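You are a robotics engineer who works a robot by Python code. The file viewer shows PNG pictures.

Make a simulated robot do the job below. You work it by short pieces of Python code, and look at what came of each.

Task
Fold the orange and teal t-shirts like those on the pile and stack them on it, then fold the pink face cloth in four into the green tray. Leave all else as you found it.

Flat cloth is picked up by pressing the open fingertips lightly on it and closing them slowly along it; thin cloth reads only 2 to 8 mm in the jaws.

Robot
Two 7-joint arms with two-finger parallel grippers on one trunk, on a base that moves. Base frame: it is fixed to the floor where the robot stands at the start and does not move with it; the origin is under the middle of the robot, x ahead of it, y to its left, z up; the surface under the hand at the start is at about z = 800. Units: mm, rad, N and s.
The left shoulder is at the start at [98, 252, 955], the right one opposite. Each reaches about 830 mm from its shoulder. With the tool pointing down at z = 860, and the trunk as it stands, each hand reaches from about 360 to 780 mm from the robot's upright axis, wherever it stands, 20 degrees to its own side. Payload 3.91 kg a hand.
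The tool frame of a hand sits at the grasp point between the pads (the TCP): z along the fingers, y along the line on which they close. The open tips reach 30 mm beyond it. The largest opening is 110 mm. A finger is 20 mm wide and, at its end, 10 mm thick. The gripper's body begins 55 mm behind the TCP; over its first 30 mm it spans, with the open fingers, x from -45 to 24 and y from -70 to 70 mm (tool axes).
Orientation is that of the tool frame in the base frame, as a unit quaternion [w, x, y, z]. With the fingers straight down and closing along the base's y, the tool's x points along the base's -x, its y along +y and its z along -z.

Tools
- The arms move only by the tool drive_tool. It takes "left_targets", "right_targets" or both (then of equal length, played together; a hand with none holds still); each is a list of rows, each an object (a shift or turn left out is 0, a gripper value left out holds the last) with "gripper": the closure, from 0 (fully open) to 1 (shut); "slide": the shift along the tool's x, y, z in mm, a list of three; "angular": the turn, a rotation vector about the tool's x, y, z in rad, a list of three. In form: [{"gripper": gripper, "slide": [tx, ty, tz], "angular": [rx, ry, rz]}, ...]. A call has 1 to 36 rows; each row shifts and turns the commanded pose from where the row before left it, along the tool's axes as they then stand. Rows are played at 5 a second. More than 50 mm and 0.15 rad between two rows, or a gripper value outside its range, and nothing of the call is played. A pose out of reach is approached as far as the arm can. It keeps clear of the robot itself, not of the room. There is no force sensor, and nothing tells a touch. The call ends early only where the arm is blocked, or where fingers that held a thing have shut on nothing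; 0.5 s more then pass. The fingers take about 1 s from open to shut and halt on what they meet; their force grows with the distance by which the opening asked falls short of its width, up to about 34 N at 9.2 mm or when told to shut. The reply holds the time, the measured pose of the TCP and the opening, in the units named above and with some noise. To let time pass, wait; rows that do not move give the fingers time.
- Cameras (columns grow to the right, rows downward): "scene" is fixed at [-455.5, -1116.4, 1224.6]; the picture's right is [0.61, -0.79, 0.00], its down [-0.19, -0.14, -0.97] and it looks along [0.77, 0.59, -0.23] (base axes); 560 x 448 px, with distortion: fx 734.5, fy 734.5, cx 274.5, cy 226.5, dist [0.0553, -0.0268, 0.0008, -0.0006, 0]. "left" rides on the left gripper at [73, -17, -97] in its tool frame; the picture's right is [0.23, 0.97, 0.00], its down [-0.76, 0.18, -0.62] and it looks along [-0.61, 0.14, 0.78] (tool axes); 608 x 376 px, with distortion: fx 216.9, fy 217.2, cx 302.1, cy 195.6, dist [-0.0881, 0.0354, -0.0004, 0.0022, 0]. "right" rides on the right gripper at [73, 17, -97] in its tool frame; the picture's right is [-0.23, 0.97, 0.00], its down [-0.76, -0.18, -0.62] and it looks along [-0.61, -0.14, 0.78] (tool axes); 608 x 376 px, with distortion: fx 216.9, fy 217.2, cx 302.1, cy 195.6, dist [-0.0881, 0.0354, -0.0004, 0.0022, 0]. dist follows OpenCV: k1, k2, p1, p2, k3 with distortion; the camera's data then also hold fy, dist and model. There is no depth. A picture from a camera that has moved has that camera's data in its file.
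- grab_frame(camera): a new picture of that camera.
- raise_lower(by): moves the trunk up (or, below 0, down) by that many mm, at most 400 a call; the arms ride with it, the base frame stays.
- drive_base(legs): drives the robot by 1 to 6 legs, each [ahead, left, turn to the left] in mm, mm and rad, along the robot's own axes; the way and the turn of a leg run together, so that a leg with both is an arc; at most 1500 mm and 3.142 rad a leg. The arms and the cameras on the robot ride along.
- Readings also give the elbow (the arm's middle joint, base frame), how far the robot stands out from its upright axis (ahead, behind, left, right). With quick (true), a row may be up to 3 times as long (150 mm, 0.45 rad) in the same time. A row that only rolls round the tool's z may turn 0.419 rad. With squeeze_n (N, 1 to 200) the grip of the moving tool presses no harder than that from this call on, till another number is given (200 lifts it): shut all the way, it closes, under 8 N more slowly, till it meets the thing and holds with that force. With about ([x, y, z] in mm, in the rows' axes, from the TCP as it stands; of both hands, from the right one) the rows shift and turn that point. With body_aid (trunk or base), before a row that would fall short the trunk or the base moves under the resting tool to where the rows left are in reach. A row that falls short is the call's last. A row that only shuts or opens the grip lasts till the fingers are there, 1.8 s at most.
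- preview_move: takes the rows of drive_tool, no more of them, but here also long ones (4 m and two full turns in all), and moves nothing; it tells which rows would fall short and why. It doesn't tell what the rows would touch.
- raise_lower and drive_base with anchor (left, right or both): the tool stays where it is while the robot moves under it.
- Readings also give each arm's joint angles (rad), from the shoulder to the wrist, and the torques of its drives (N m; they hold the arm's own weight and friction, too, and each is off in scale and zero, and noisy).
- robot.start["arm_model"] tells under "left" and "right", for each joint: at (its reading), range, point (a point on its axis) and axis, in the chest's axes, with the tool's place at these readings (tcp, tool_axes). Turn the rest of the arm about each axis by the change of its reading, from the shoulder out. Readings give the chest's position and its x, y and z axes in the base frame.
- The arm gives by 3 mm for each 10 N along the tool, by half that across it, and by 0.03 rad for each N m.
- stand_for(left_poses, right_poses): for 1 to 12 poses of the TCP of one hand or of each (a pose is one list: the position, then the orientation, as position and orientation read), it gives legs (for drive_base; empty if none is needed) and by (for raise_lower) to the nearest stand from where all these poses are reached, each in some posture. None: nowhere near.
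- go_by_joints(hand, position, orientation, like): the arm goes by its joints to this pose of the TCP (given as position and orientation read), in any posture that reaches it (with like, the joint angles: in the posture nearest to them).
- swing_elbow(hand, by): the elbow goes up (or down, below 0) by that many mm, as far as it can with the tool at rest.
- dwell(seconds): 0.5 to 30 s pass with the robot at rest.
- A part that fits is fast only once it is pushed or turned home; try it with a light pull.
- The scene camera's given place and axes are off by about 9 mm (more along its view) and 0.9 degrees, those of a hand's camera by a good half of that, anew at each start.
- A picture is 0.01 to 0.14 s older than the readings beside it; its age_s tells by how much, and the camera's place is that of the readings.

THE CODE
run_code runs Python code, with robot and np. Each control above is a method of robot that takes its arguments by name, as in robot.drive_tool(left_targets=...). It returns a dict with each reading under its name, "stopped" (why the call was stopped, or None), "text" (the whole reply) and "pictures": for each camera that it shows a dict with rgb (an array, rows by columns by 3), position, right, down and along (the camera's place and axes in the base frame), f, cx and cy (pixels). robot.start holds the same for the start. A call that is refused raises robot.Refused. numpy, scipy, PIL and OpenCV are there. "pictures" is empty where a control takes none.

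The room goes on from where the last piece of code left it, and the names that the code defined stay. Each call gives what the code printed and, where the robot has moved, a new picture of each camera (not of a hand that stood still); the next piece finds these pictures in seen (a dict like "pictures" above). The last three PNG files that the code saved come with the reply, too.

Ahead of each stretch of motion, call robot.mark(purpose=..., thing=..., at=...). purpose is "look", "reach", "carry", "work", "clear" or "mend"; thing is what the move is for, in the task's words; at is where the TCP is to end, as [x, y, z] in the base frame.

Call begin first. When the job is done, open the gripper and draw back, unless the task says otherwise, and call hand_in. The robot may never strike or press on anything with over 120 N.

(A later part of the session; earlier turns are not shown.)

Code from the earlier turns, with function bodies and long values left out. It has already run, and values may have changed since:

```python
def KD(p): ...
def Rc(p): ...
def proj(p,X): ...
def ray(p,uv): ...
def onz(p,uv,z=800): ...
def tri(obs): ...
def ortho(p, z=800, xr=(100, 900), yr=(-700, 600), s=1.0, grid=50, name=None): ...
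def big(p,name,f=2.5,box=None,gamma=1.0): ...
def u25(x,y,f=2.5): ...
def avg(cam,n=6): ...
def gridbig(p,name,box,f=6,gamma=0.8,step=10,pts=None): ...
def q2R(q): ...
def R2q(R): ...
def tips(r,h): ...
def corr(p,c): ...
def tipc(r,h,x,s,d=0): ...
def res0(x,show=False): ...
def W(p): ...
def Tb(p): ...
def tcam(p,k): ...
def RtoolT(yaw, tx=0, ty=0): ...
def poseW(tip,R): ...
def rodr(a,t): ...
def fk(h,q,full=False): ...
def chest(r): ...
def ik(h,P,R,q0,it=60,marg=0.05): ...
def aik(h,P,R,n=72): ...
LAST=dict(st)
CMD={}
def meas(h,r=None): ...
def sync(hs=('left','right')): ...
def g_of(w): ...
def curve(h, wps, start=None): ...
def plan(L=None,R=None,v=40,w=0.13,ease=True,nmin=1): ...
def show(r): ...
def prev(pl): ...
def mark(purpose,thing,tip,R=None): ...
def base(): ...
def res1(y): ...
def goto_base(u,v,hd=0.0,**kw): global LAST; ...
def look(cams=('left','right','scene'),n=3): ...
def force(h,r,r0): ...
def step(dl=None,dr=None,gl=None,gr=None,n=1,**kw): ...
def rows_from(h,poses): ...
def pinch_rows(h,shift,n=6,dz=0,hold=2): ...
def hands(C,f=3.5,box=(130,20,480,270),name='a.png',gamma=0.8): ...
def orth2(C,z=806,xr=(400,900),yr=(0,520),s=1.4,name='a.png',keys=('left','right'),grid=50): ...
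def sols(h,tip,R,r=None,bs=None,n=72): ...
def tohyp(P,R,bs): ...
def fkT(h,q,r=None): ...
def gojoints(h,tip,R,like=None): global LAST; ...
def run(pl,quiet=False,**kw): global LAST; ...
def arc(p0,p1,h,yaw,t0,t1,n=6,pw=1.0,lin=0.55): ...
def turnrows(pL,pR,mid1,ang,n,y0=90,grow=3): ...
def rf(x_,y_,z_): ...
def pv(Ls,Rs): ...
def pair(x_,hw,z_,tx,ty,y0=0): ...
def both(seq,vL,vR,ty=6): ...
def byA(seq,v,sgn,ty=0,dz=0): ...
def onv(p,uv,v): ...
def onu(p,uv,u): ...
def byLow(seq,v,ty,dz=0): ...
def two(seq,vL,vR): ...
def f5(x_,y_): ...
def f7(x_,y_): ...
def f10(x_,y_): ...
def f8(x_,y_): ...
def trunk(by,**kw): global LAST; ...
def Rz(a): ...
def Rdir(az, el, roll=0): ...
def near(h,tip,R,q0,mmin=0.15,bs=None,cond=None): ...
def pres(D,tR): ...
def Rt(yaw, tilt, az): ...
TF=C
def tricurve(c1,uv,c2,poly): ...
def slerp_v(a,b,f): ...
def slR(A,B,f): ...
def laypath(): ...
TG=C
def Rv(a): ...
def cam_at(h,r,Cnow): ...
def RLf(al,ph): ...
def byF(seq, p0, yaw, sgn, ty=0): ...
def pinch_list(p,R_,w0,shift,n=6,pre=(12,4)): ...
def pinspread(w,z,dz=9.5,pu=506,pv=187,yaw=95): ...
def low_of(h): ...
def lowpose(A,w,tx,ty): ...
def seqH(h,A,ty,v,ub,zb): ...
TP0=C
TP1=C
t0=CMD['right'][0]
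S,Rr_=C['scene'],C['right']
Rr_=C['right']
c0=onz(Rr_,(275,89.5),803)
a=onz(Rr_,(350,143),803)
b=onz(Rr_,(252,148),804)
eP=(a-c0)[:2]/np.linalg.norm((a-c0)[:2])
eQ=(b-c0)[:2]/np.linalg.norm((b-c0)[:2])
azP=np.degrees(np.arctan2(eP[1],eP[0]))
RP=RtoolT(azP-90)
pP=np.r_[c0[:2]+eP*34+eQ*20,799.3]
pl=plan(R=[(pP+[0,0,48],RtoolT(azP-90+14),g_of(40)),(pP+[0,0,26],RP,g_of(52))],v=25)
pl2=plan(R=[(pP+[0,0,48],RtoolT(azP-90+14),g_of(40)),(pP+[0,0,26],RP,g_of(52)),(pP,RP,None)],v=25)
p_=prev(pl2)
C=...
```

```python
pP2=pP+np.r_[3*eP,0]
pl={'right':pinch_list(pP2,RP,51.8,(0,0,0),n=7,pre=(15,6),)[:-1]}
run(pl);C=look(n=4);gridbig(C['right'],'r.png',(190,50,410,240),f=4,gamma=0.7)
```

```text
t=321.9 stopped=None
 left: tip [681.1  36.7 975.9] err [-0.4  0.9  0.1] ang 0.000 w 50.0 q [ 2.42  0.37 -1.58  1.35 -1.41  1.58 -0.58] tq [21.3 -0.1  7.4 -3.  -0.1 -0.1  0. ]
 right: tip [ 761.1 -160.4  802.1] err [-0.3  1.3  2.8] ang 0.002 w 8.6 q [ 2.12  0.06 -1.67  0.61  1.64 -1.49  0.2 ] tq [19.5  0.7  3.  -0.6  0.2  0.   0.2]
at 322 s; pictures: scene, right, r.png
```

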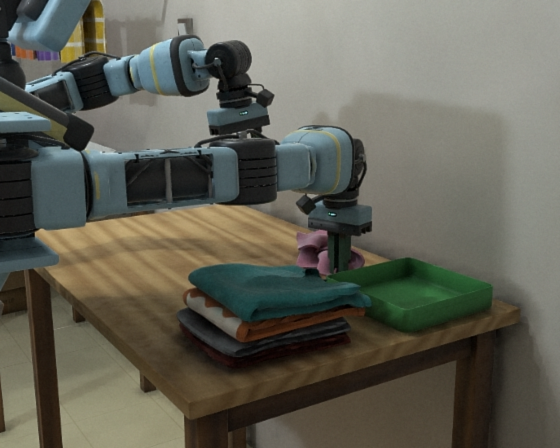

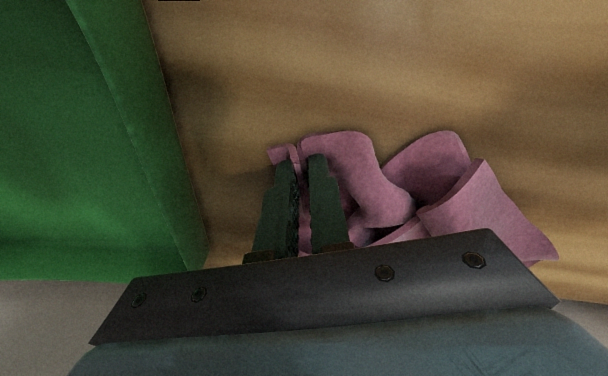

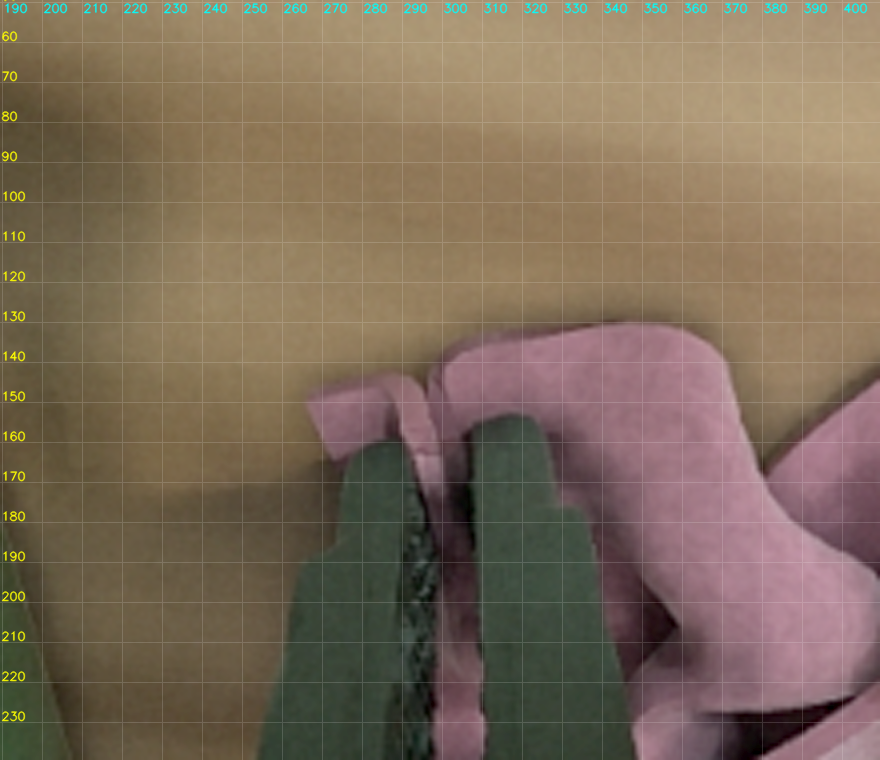

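```python
C=look()
hands(C,f=1.6,box=(0,0,608,376),name='a.png')
big(C['scene'],'b.png',f=2.2)
```

```text
at 322 s; pictures: a.png, b.png
```

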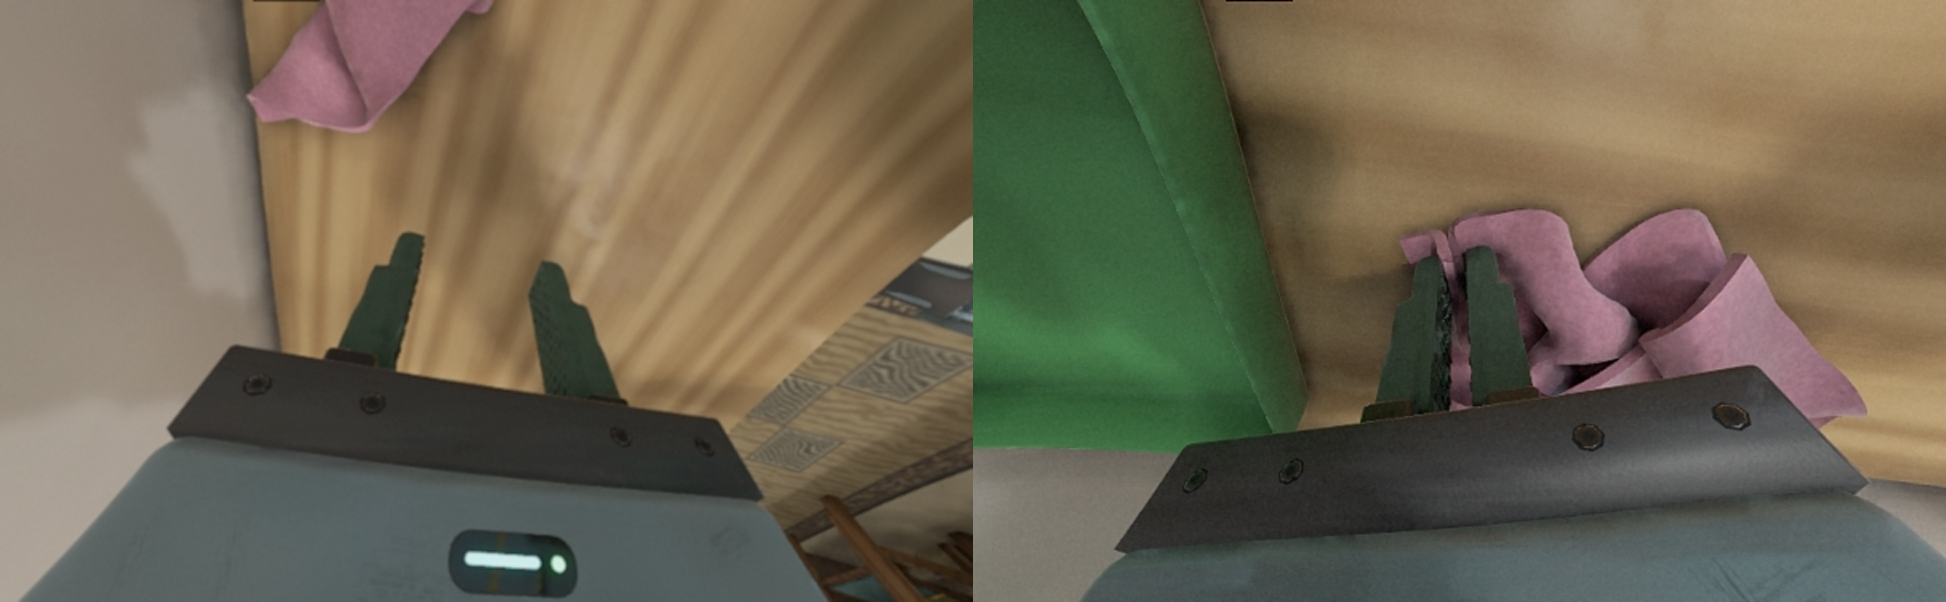

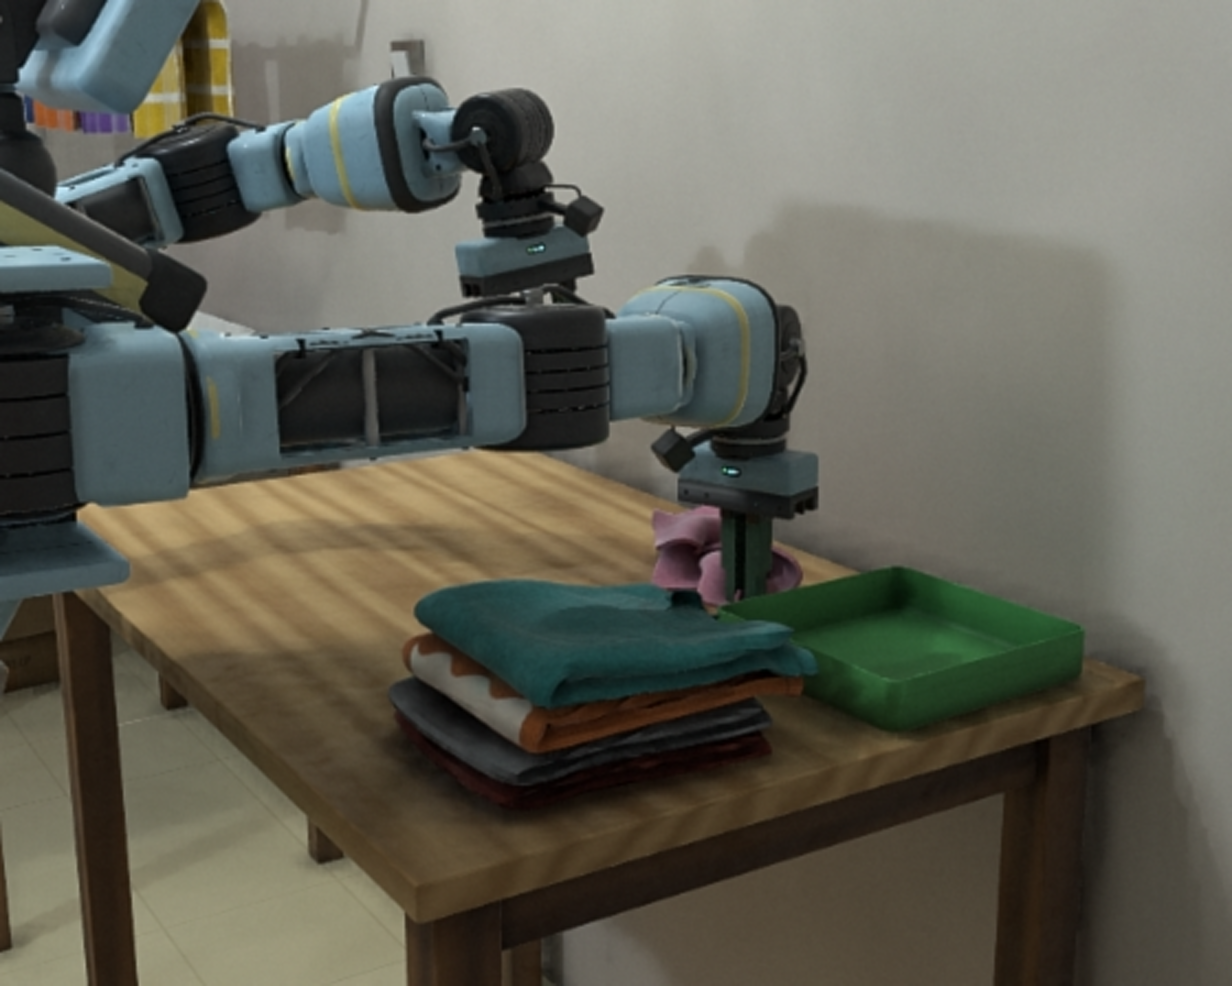

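```python
qR=np.array(LAST['right_joint angles']);qL=np.array(LAST['left_joint angles'])
print(qR.round(2),qL.round(2))
for dz in (0,100,150):
  for tip,R_ in [((640,-80,1210),RtoolT(90,35)),((640,-80,1210),RtoolT(90,50)),((640,-80,1210),RtoolT(70,35)),((600,-80,1210),RtoolT(90,35))]:
    q,m=near('right',np.array(tip)-[0,0,dz],R_,qR)
    print('R',dz,tip,None if q is None else (q.round(2),round(m,2)))
  for tip,R_ in [((600,20,940),Rdir(-60,14)),((560,100,950),Rdir(-60,14)),((600,20,900),Rdir(-60,25)),((620,0,940),Rdir(-40,14))]:
    q,m=near('left',np.array(tip)-[0,0,dz],R_,qL)
    print('L',dz,tip,None if q is None else (q.round(2),round(m,2)))
```

```text
[ 2.12  0.06 -1.67  0.61  1.64 -1.49  0.2 ] [ 2.42  0.37 -1.58  1.35 -1.41  1.58 -0.58]
R 0 (640, -80, 1210) (array([ 2.79,  0.2 , -1.43,  1.32,  1.57, -1.73, -0.45]), np.float64(0.18))
R 0 (640, -80, 1210) (array([ 2.8 ,  0.28, -1.46,  1.59,  1.37, -1.62, -0.28]), np.float64(0.17))
R 0 (640, -80, 1210) None
R 0 (600, -80, 1210) (array([ 2.76,  0.23, -1.32,  1.46,  1.56, -1.82, -0.34]), np.float64(0.18))
L 0 (600, 20, 940) (array([ 1.55,  0.99, -1.09,  2.19, -2.  ,  0.4 ,  0.16]), np.float64(0.32))
L 0 (560, 100, 950) (array([ 2.14,  1.35, -1.76,  2.3 , -1.1 ,  0.13, -0.61]), np.float64(0.21))
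L 0 (600, 20, 900) (array([ 1.68,  0.97, -1.24,  2.17, -1.99,  0.54,  0.19]), np.float64(0.35))
L 0 (620, 0, 940) (array([ 1.07,  0.48, -0.56,  2.3 , -2.65,  1.04,  0.33]), np.float64(0.21))
R 100 (640, -80, 1210) (array([ 2.66,  0.29, -1.5 ,  1.61,  1.48, -1.62, -0.26]), np.float64(0.31))
R 100 (640, -80, 1210) (array([ 2.7 ,  0.33, -1.59,  1.83,  1.26, -1.53, -0.07]), np.float64(0.26))
R 100 (640, -80, 1210) (array([ 2.68,  0.16, -1.54,  1.48,  1.48, -1.78,  0.03]), np.float64(0.23))
R 100 (600, -80, 1210) (array([ 2.68,  0.31, -1.46,  1.74,  1.52, -1.66, -0.15]), np.float64(0.29))
L 100 (600, 20, 940) (array([ 1.96,  0.97, -1.89,  2.08, -0.97, -0.17, -0.89]), np.float64(0.44))
L 100 (560, 100, 950) (array([ 1.19,  1.23, -1.02,  2.19, -1.16,  0.18, -0.88]), np.float64(0.32))
L 100 (600, 20, 900) (array([ 1.34,  0.9 , -1.13,  2.05, -2.07,  0.46, -0.01]), np.float64(0.46))
L 100 (620, 0, 940) (array([ 0.76,  0.36, -0.47,  2.18, -2.67,  0.82,  0.01]), np.float64(0.19))
R 150 (640, -80, 1210) (array([ 2.6 ,  0.31, -1.56,  1.71,  1.43, -1.55, -0.17]), np.float64(0.37))
R 150 (640, -80, 1210) (array([ 2.64,  0.34, -1.64,  1.92,  1.17, -1.5 ,  0.03]), np.float64(0.33))
R 150 (640, -80, 1210) (array([ 2.63,  0.18, -1.6 ,  1.58,  1.45, -1.71,  0.12]), np.float64(0.29))
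R 150 (600, -80, 1210) (array([ 2.62,  0.33, -1.52,  1.85,  1.45, -1.6 , -0.07]), np.float64(0.35))
L 150 (600, 20, 940) (array([ 1.71,  0.94, -1.73,  1.98, -1.26, -0.14, -0.74]), np.float64(0.53))
L 150 (560, 100, 950) (array([ 2.07,  1.16, -2.19,  2.1 , -1.89, -0.32, -0.09]), np.float64(0.38))
L 150 (600, 20, 900) (array([ 1.26,  0.86, -1.15,  1.96, -2.06,  0.37, -0.13]), np.float64(0.56))
L 150 (620, 0, 940) (array([ 0.65,  0.29, -0.42,  2.08, -2.61,  0.7 , -0.18]), np.float64(0.25))
at 322 s; pictures: none, as the robot has not moved
```

```python
mark('carry','pink face cloth',(761,-160,920),CMD['right'][1])
r=trunk(120)
C=look()
hands(C,f=1.6,box=(0,0,608,376),name='a.png')
big(C['scene'],'b.png',f=4,box=(220,130,460,330))
```

```text
t=323.6 stopped=None
 left: tip [ 681.7   36.5 1052.6] err [0. 0. 0.] ang 0.000 w 50.0 q [ 2.33  0.34 -1.61  1.27 -1.4   1.56 -0.63] tq [22.2  0.5  7.2 -3.  -0.1  0.   0.1]
 right: tip [ 761.1 -160.6  876.7] err [0. 0. 0.] ang 0.000 w 8.3 q [ 2.   -0.08 -1.69  0.3   1.67 -1.5   0.04] tq [22.3  0.8  1.9 -0.1  0.1 -0.2  0.3]
[ 120.  -50. 1143.] [ 0.42 -0.16  0.89] [-397.0, 117.0]
at 324 s; pictures: scene, right, left, a.png, b.png
```

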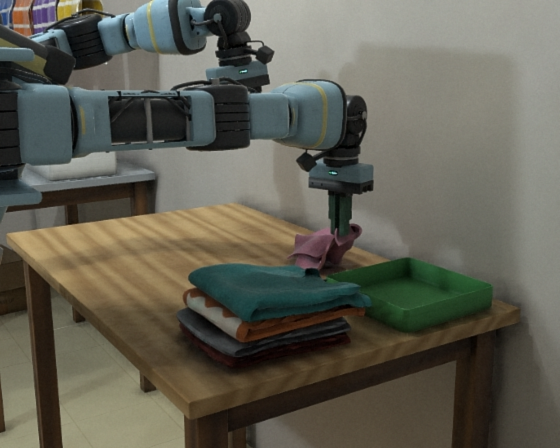

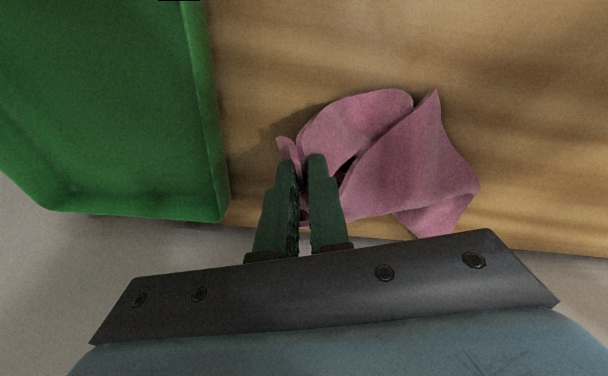

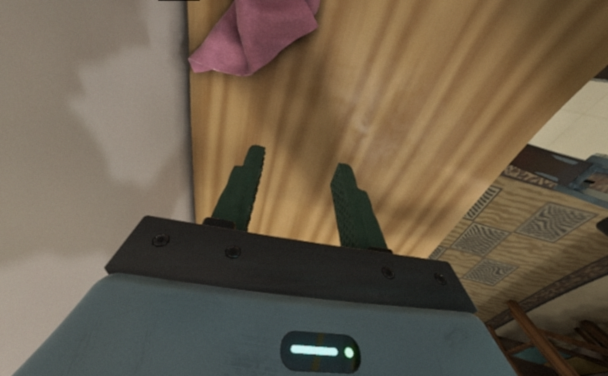

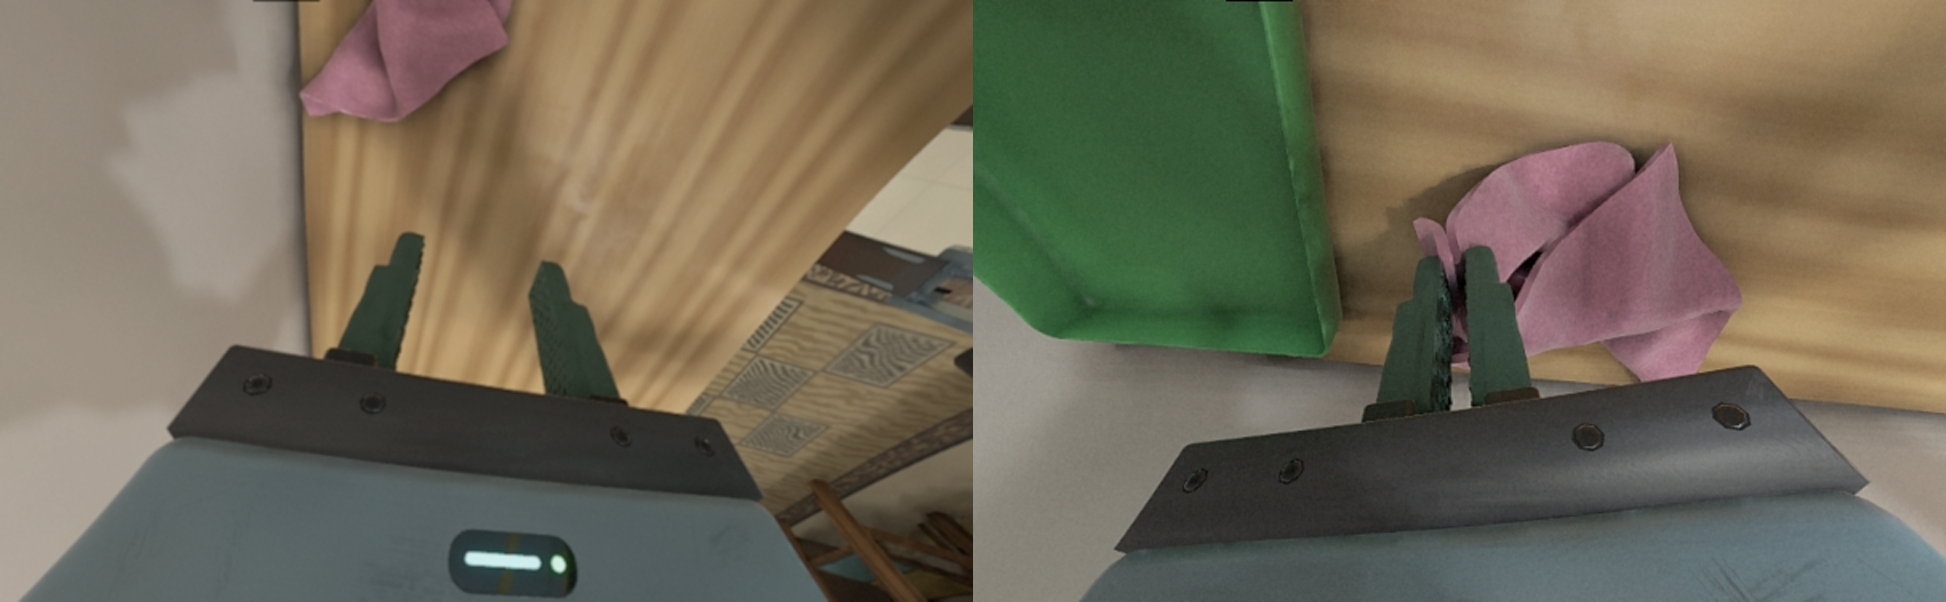

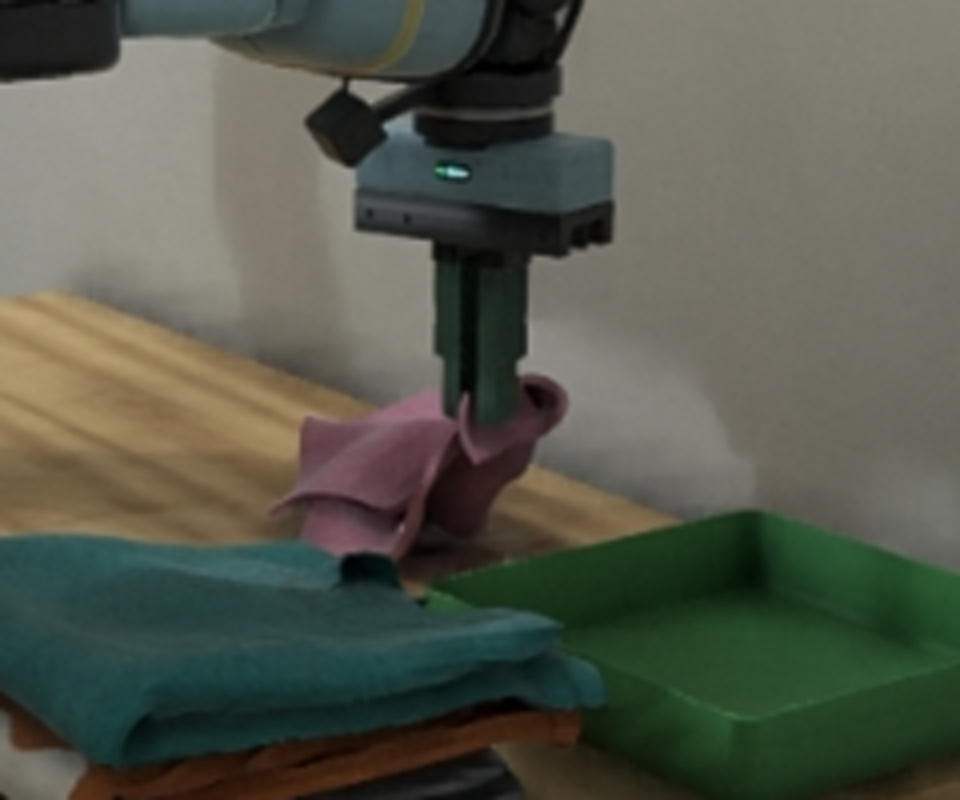

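```python
print(LAST['text'][:600])
RL1=Rdir(-62,16,0)
Rr1=RtoolT(80,38)
L=[((630,110,1045),slR(CMD['left'][1],RL1,0.4),None),((530,140,1000),RL1,g_of(50))]
Rr=[((700,-125,1020),slR(CMD['right'][1],Rr1,0.45),None),((630,-80,1215),Rr1,None)]
pl=plan(L=L,R=Rr,v=35,w=0.12)
p_=prev(pl);print(len(pl['left']))
```

```text
clock: 323.6
left_position: [648.1, -201.3, 1082.2]
left_orientation: [0.01, -0.565, 0.821, -0.077]
left_gripper_width: 50.0
left_joint angles: [2.328, 0.339, -1.614, 1.272, -1.398, 1.56, -0.632]
left_joint torques: [22.15, 0.47, 7.24, -2.96, -0.06, 0.04, 0.06]
left_elbow: [520.8, 105.9, 1223.8]
right_position: [656.5, -417.2, 906.7]
right_orientation: [0.0, 0.006, 1.0, 0.0]
right_gripper_width: 8.3
right_joint angles: [2.002, -0.082, -1.691, 0.305, 1.672, -1.496, 0.035]
right_joint torques: [22.28, 0.85, 1.91, -0.12, 0.12, -0.18, 0.26]
right_elbow: [348.9, -394.0, 1116.8]
right hand out of re
preview: every row is in reach
12
at 324 s; pictures: scene
```

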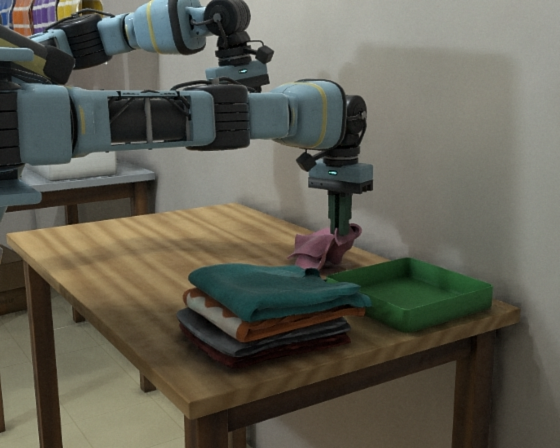

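```python
mark('carry','pink face cloth',(630,-80,1215),Rr1)
r=run(pl)
C=look()
hands(C,f=1.6,box=(0,0,608,376),name='a.png')
big(C['scene'],'b.png',f=3.5,box=(150,0,430,300))
```

```text
t=326.8 stopped=None
 left: tip [ 530.3  140.1 1001.9] err [0.3 0.1 1.9] ang 0.003 w 50.0 q [ 1.57  1.46 -1.32  2.27 -0.72  0.29 -1.09] tq [ 8.8  4.9  7.2 -0.6  0.2 -0.3 -0. ]
 right: tip [ 629.9  -80.5 1216.9] err [-0.1 -0.5  1.9] ang 0.005 w 7.9 q [ 2.68  0.21 -1.58  1.52  1.52 -1.65 -0.13] tq [15.6  2.9  6.2 -3.6 -0.4  0.   0.2]
at 327 s; pictures: scene, right, left, a.png, b.png
```

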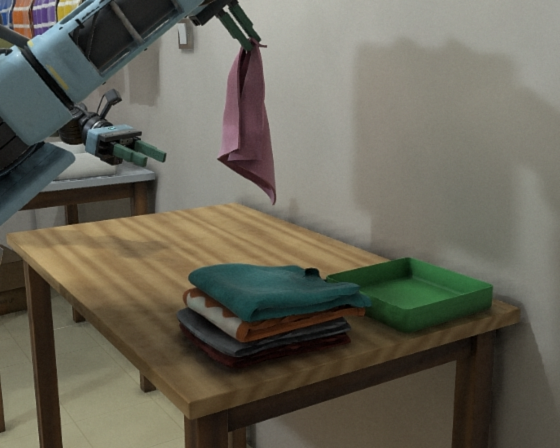

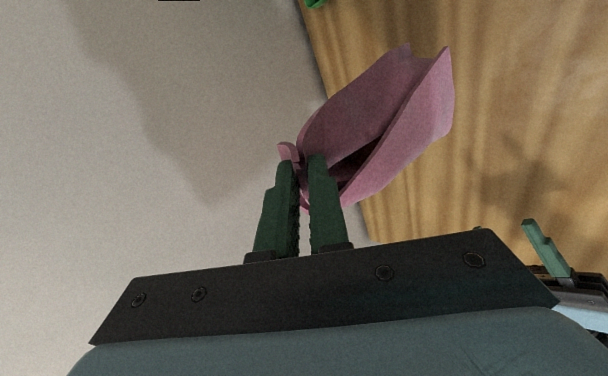

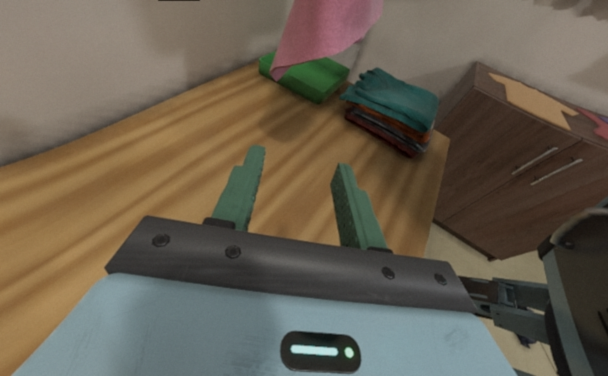

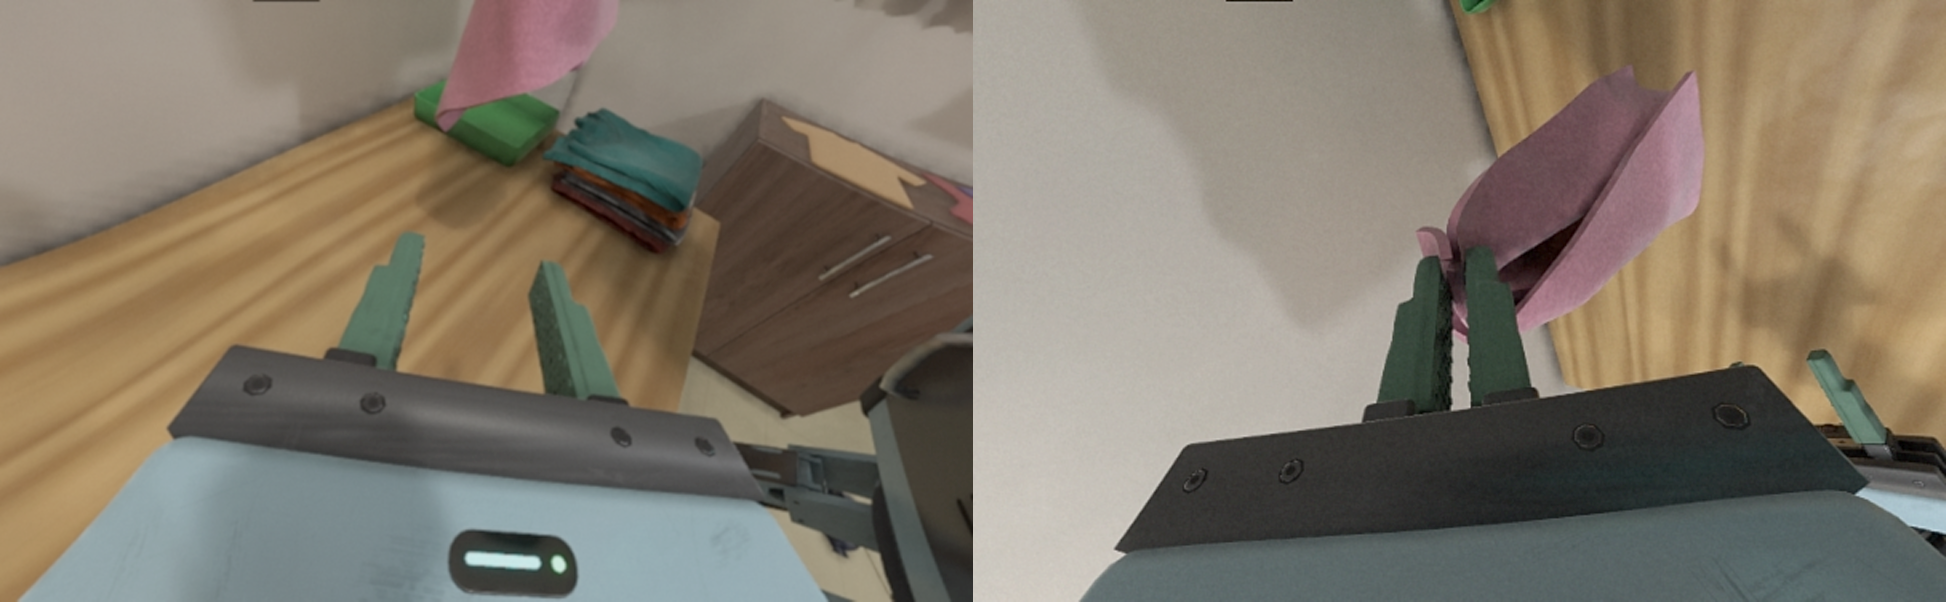

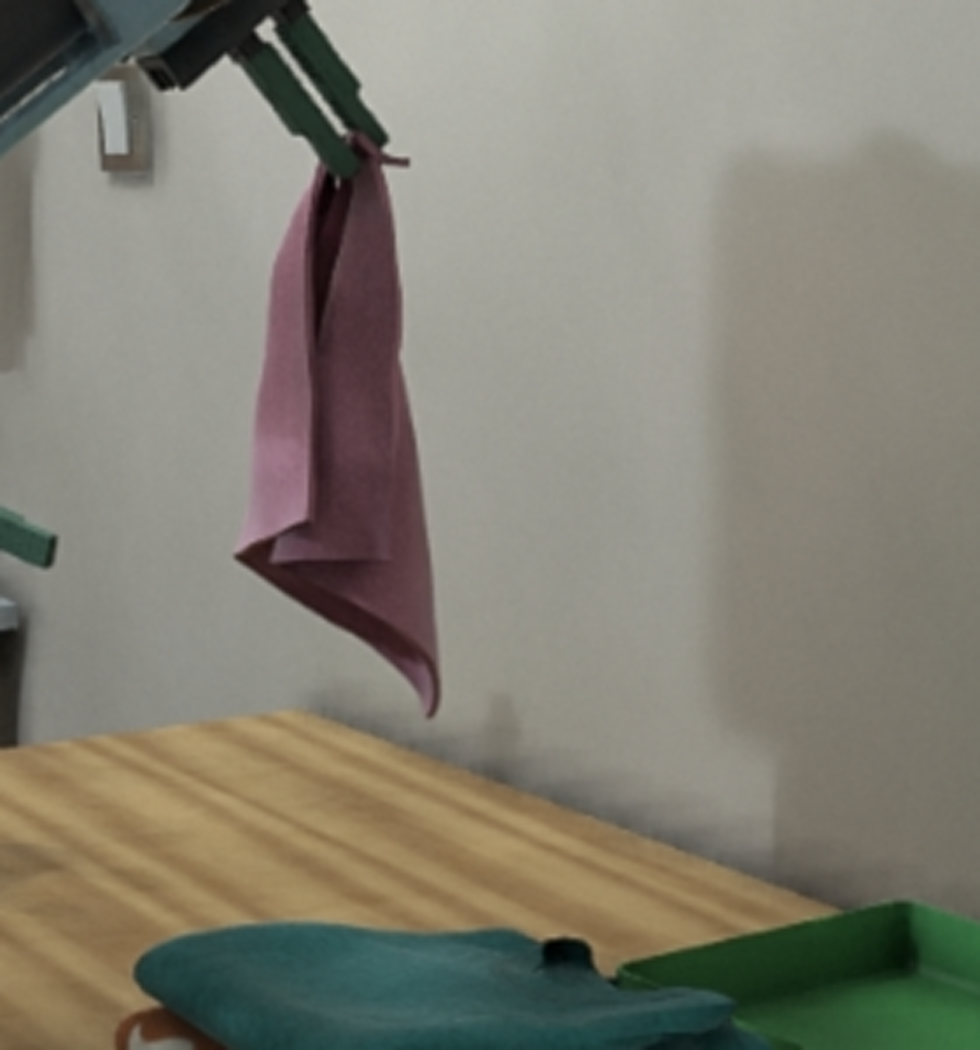

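```python
C=look(n=5)
gridbig(C['scene'],'a.png',(200,30,300,220),f=7,gamma=0.7)
gridbig(C['right'],'b.png',(260,20,480,220),f=5.5,gamma=0.7)
gridbig(C['left'],'c.png',(250,0,410,100),f=7,gamma=0.8)
```

```text
at 329 s; pictures: a.png, b.png, c.png
```

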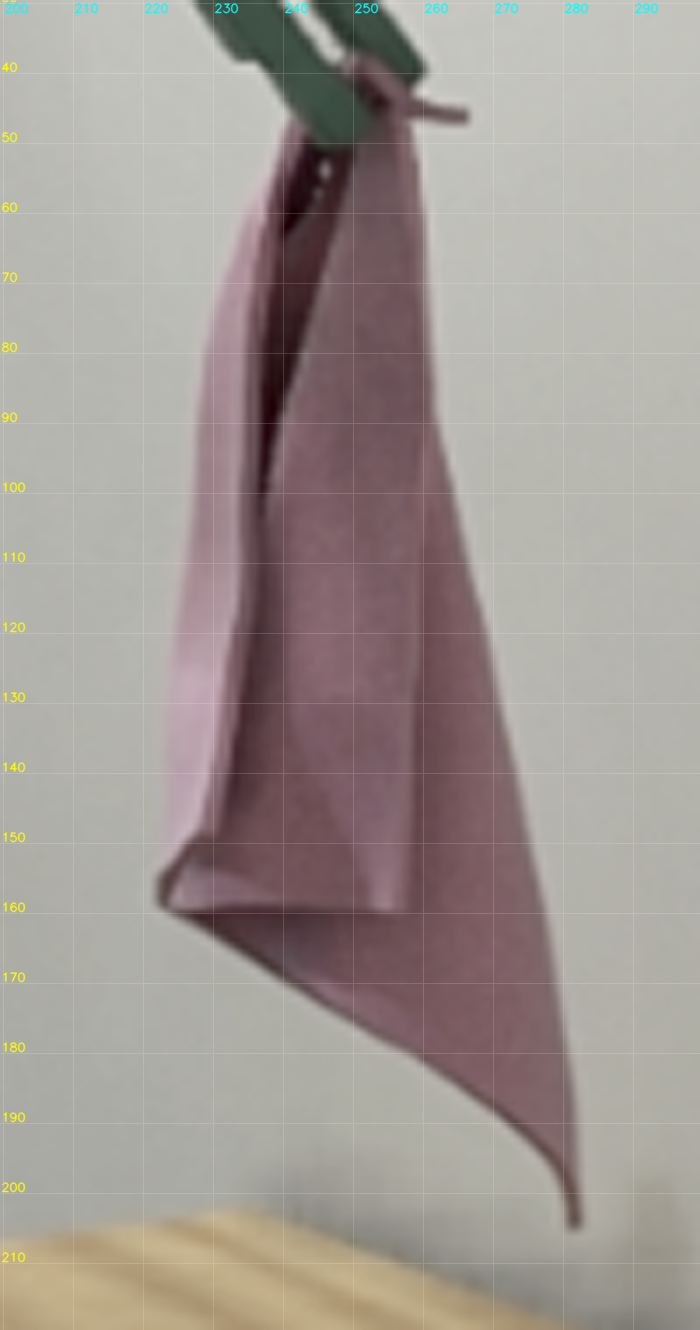

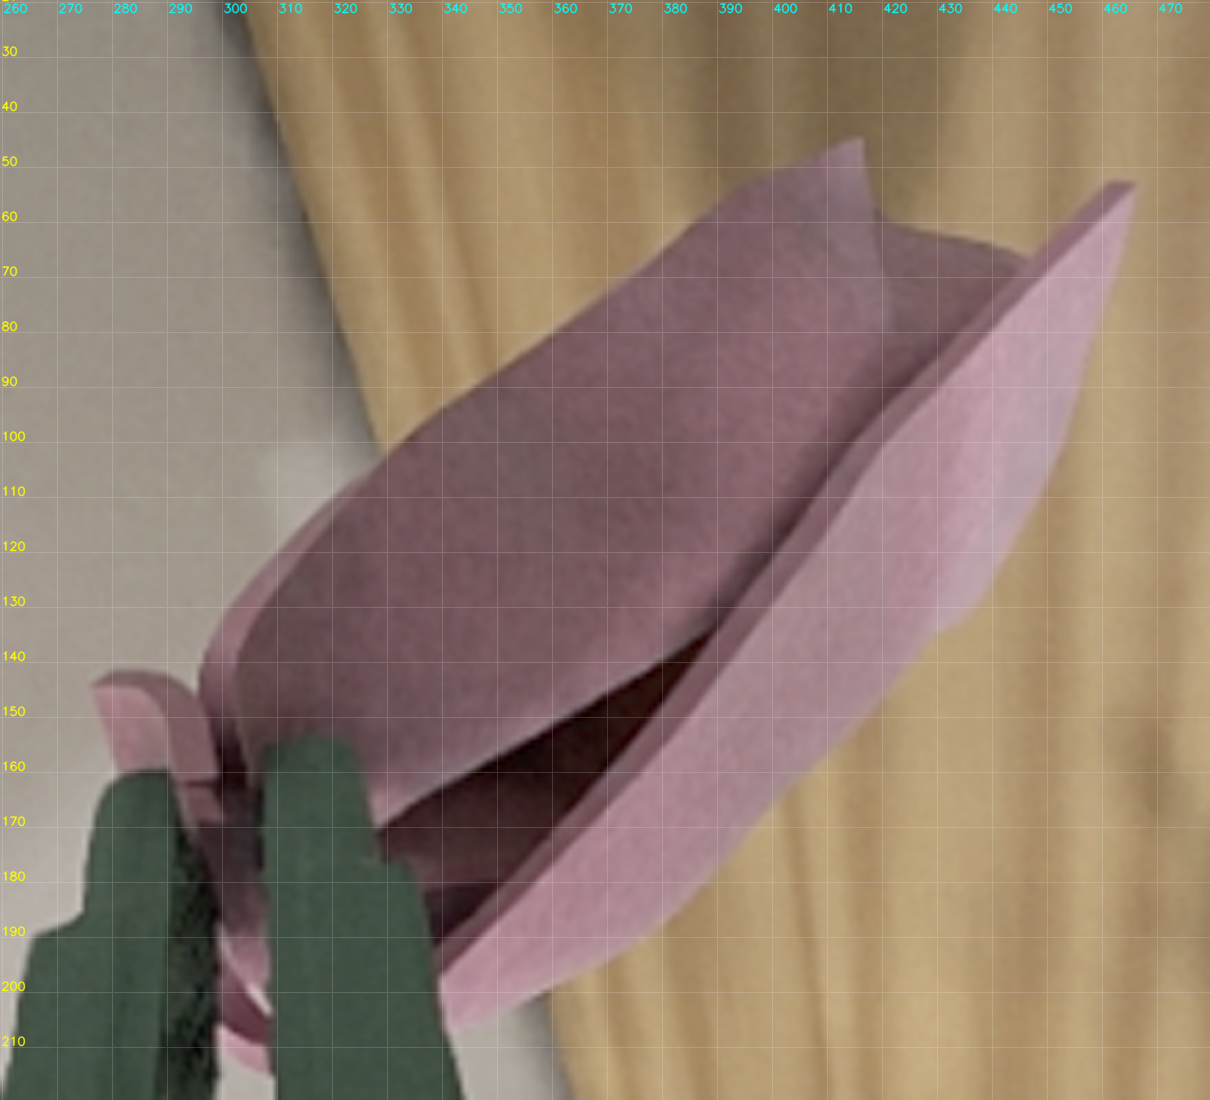

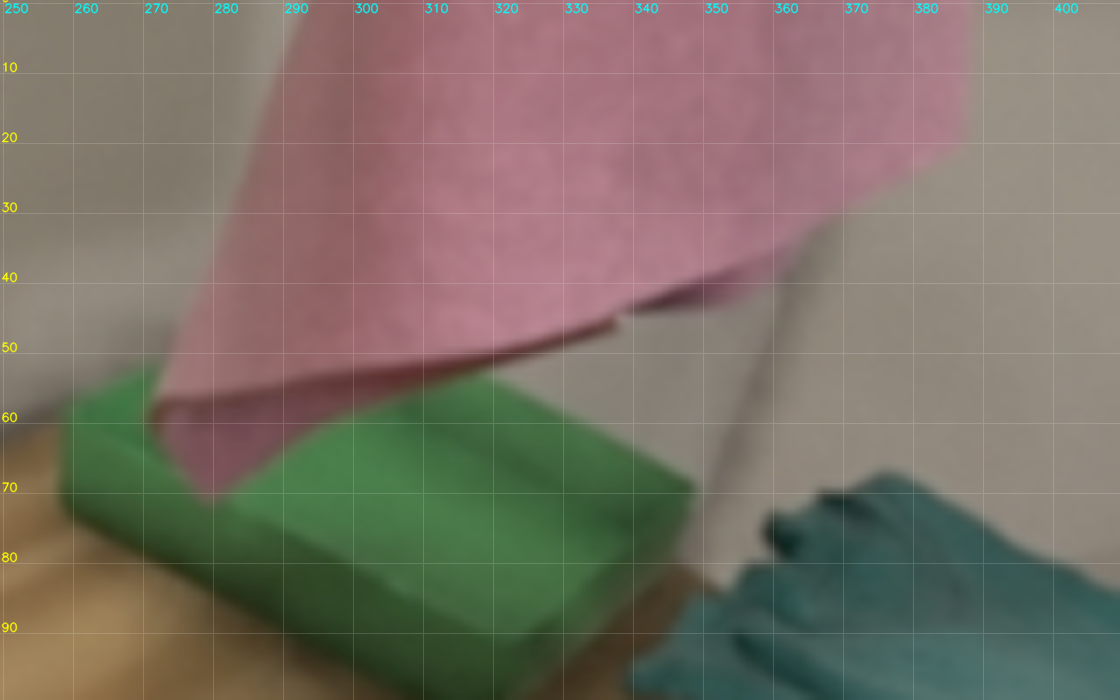

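```python
C0=C
C=look(n=5)
for k in C: print(k,np.abs(C[k]['rgb'].astype(float)-C0[k]['rgb']).max(),(np.abs(C[k]['rgb'].astype(float)-C0[k]['rgb']).max(2)>30).sum())
gridbig(C['scene'],'a.png',(200,30,300,220),f=7,gamma=0.7)
gridbig(C['right'],'b.png',(260,20,480,220),f=5.5,gamma=0.7)
gridbig(C['left'],'c.png',(250,0,410,100),f=7,gamma=0.8)
print(tri([(C0['scene'],(229,149)),(C0['right'],(464,53))]))
print(tri([(C0['scene'],(257,160)),(C0['right'],(416,44.5))]))
print(tri([(C0['scene'],(281.5,205)),(C0['left'],(279.5,71.5))]))
```

```text
left 84.0 261
right 95.0 1298
scene 113.0 602
(array([ 566.339,  -97.934, 1045.539]), [0.0, 0.0])
(array([ 610.201, -116.008, 1025.034]), [0.6, 0.6])
(array([686.675, -78.329, 931.442]), [2.6, 2.6])
at 331 s; pictures: a.png, b.png, c.png
```

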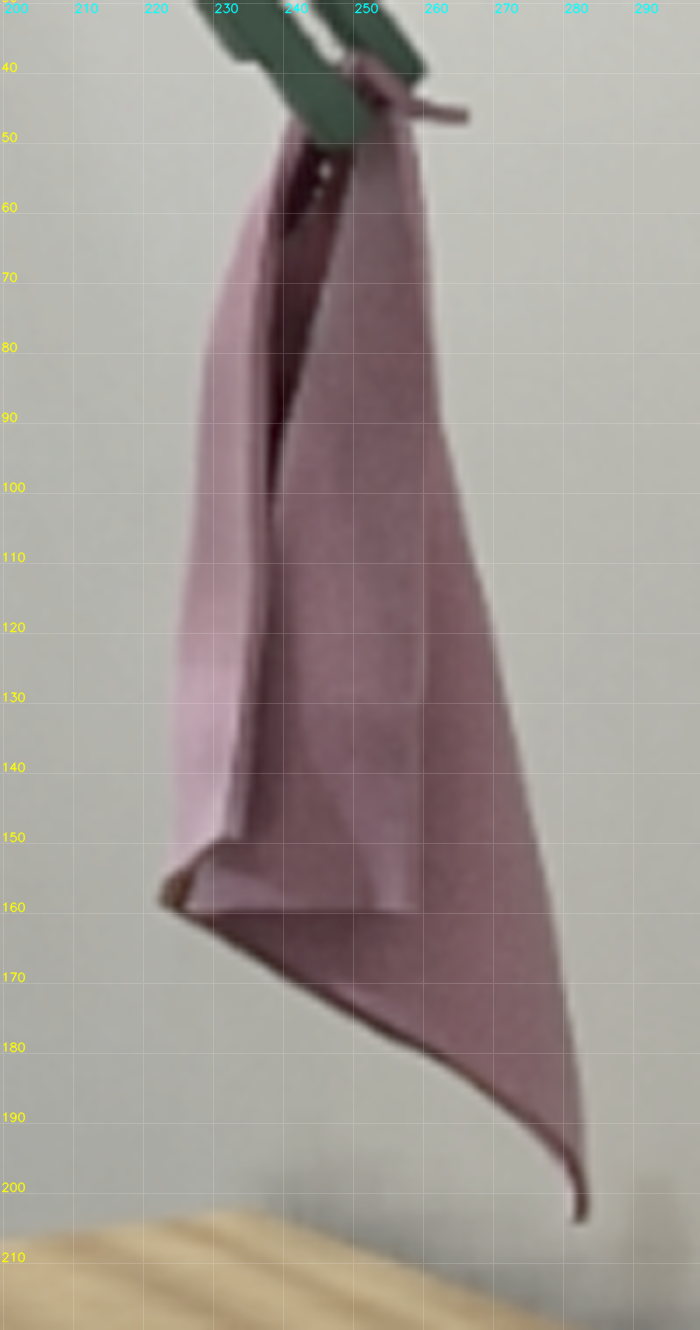

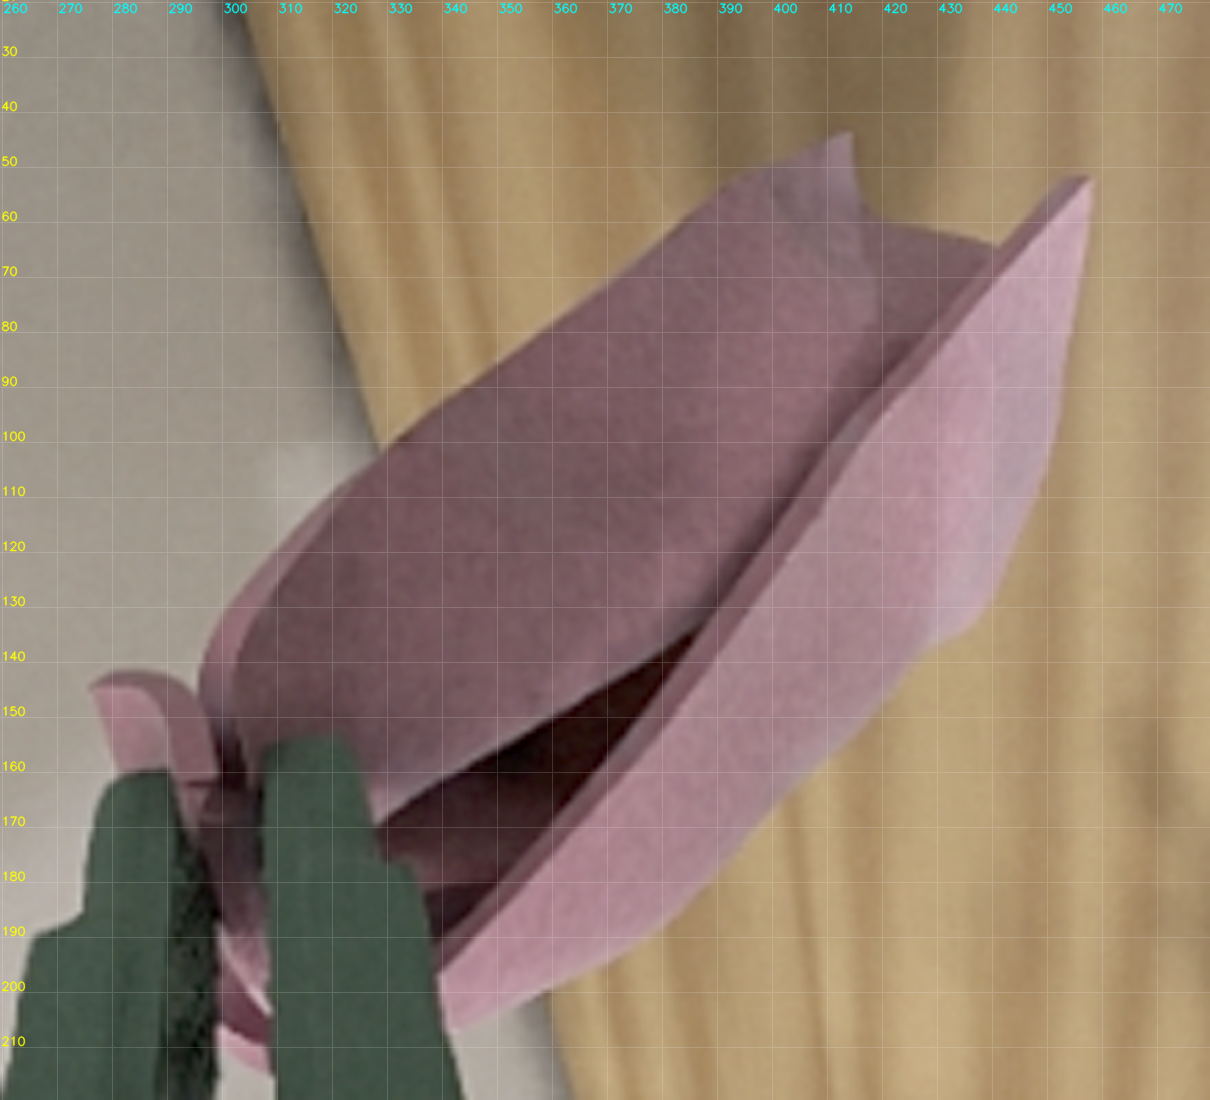

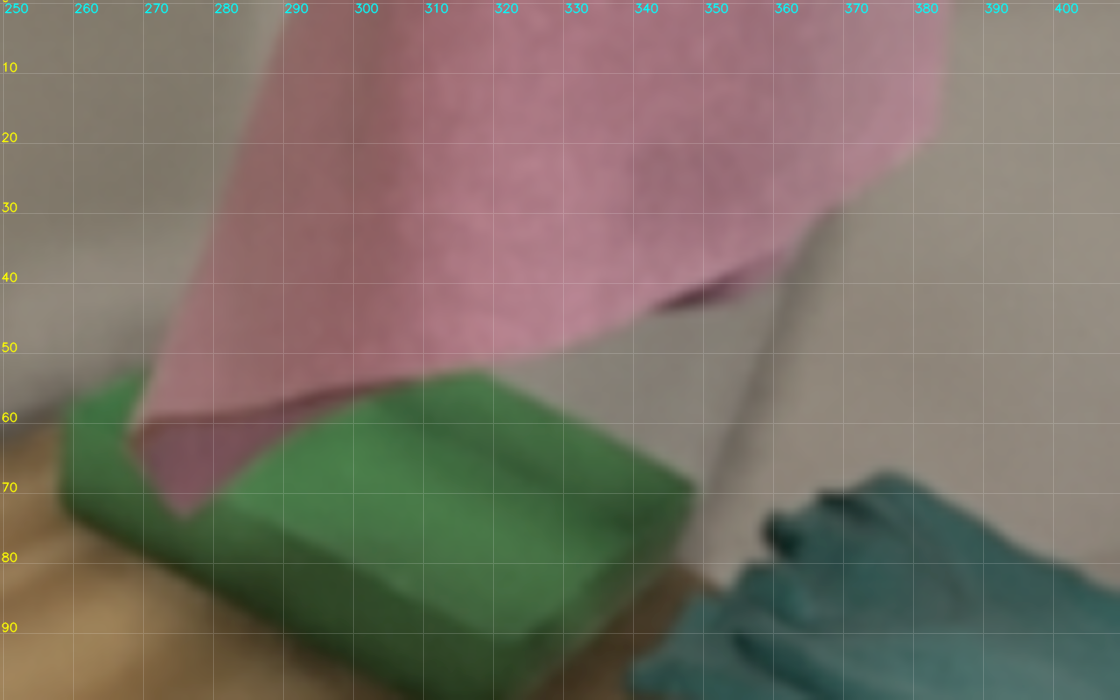

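```python
print([np.round(j['range'],2) for j in robot.start['arm_model']['right']['joints']] if 'joints' in robot.start['arm_model']['right'] else robot.start['arm_model']['right'])
print('Q',tri([(C['scene'],(233,149.3)),(C['right'],(456,52)),(C['left'],(383,19.5))]))
print('P',tri([(C['scene'],(259,160)),(C['right'],(414,43.5))]))
polyL=[(383,19.5),(367,29),(361,35),(342,44),(325,50),(300,55),(285,58.5),(270,59.5),(268,63)]
for uv in [(455,70),(452,90),(449,107),(443,121),(437,132),(427,138)]:
    print(uv,tricurve(C['right'],uv,C['left'],polyL))
polyS=[(233,149),(235,130),(236,110),(235.5,90),(237,70),(240,55),(243,47)]
for uv in [(440,68),(420,93),(400,120),(380,146),(360,171),(342,193)]:
    print('Qedge',uv,tricurve(C['right'],uv,C['scene'],polyS))
```

```text
{'at': [0.60685, 2.21238, 0.55641, 1.98514, 2.35078, -1.66208, 0.6641], 'range': [[-1.15192, 2.96706], [-0.40143, 2.56563], [-2.56563, 2.56563], [0.03491, 2.51327], [-2.86234, 2.86234], [-2.00713, 2.00713], [-3.00197, 3.00197]], 'point': [[20.0, -182.0, 0.0], [20.0, -252.0, 0.0], [-14.1, -332.0, 49.1], [-79.9, -509.1, 188.6], [-29.2, -467.2, 267.5], [86.7, -339.3, 385.2], [120.9, -338.8, 342.1]], 'axis': [[0.0, -1.0, 0.0], [-0.8215, 0.0, -0.5703], [-0.3413, -0.8011, 0.4916], [-0.8218, 0.5082, 0.2576], [0.555, 0.6119, 0.5635], [0.4864, -0.7882, 0.3769], [0.6214, 0.0088, -0.7835]], 'slides': [False, False, False, False, False, False, False], 'tcp': [204.8, -337.7, 236.4], 'tool_axes': [[-0.7835, 0.0014, -0.6214], [-0.0044, 1.0, 0.0078], [0.6214, 0.0088, -0.7835]]}
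Q (array([ 570.   , -102.599, 1047.233]), [2.3, 2.5, 3.2])
P (array([ 612.524, -117.774, 1024.928]), [1.2, 1.2])
(455, 70) (array([ 574. ,  -85. , 1040.3]), [0.0, 0.0], array([370.6,  26.9]))
(452, 90) (array([ 578.4,  -65.1, 1031.6]), [0.1, 0.1], array([359.1,  35.9]))
(449, 107) (array([ 582.4,  -46.9, 1028.1]), [0.1, 0.1], array([349.6,  40.4]))
(443, 121) (array([ 590.2,  -29.7, 1021.8]), [0.1, 0.1], array([336. ,  46.1]))
(437, 132) (array([ 598.7,  -14.4, 1016.5]), [0.0, 0.0], array([322.5,  50.5]))
(427, 138) (array([ 612.7,   -4.2, 1009.4]), [0.0, 0.0], array([306.2,  53.8]))
Qedge (440, 68) (array([ 579.2,  -95.5, 1071.9]), [0.0, 0.0], array([234.7, 132.8]))
Qedge (420, 93) (array([ 587.5,  -85.9, 1103.4]), [0.0, 0.0], array([235.8, 113.5]))
Qedge (400, 120) (array([ 591.5,  -79.1, 1142.5]), [0.0, 0.0], array([235.5,  90. ]))
Qedge (380, 146) (array([ 599.2,  -69.9, 1165.3]), [0.1, 0.1], array([236.6,  76. ]))
Qedge (360, 171) (array([ 608.1,  -60.3, 1184.3]), [0.1, 0.1], array([238.1,  64.4]))
Qedge (342, 193) (array([ 617.3,  -50.9, 1199.6]), [0.0, 0.0], array([240.,  55.]))
at 331 s; pictures: none, as the robot has not moved
```

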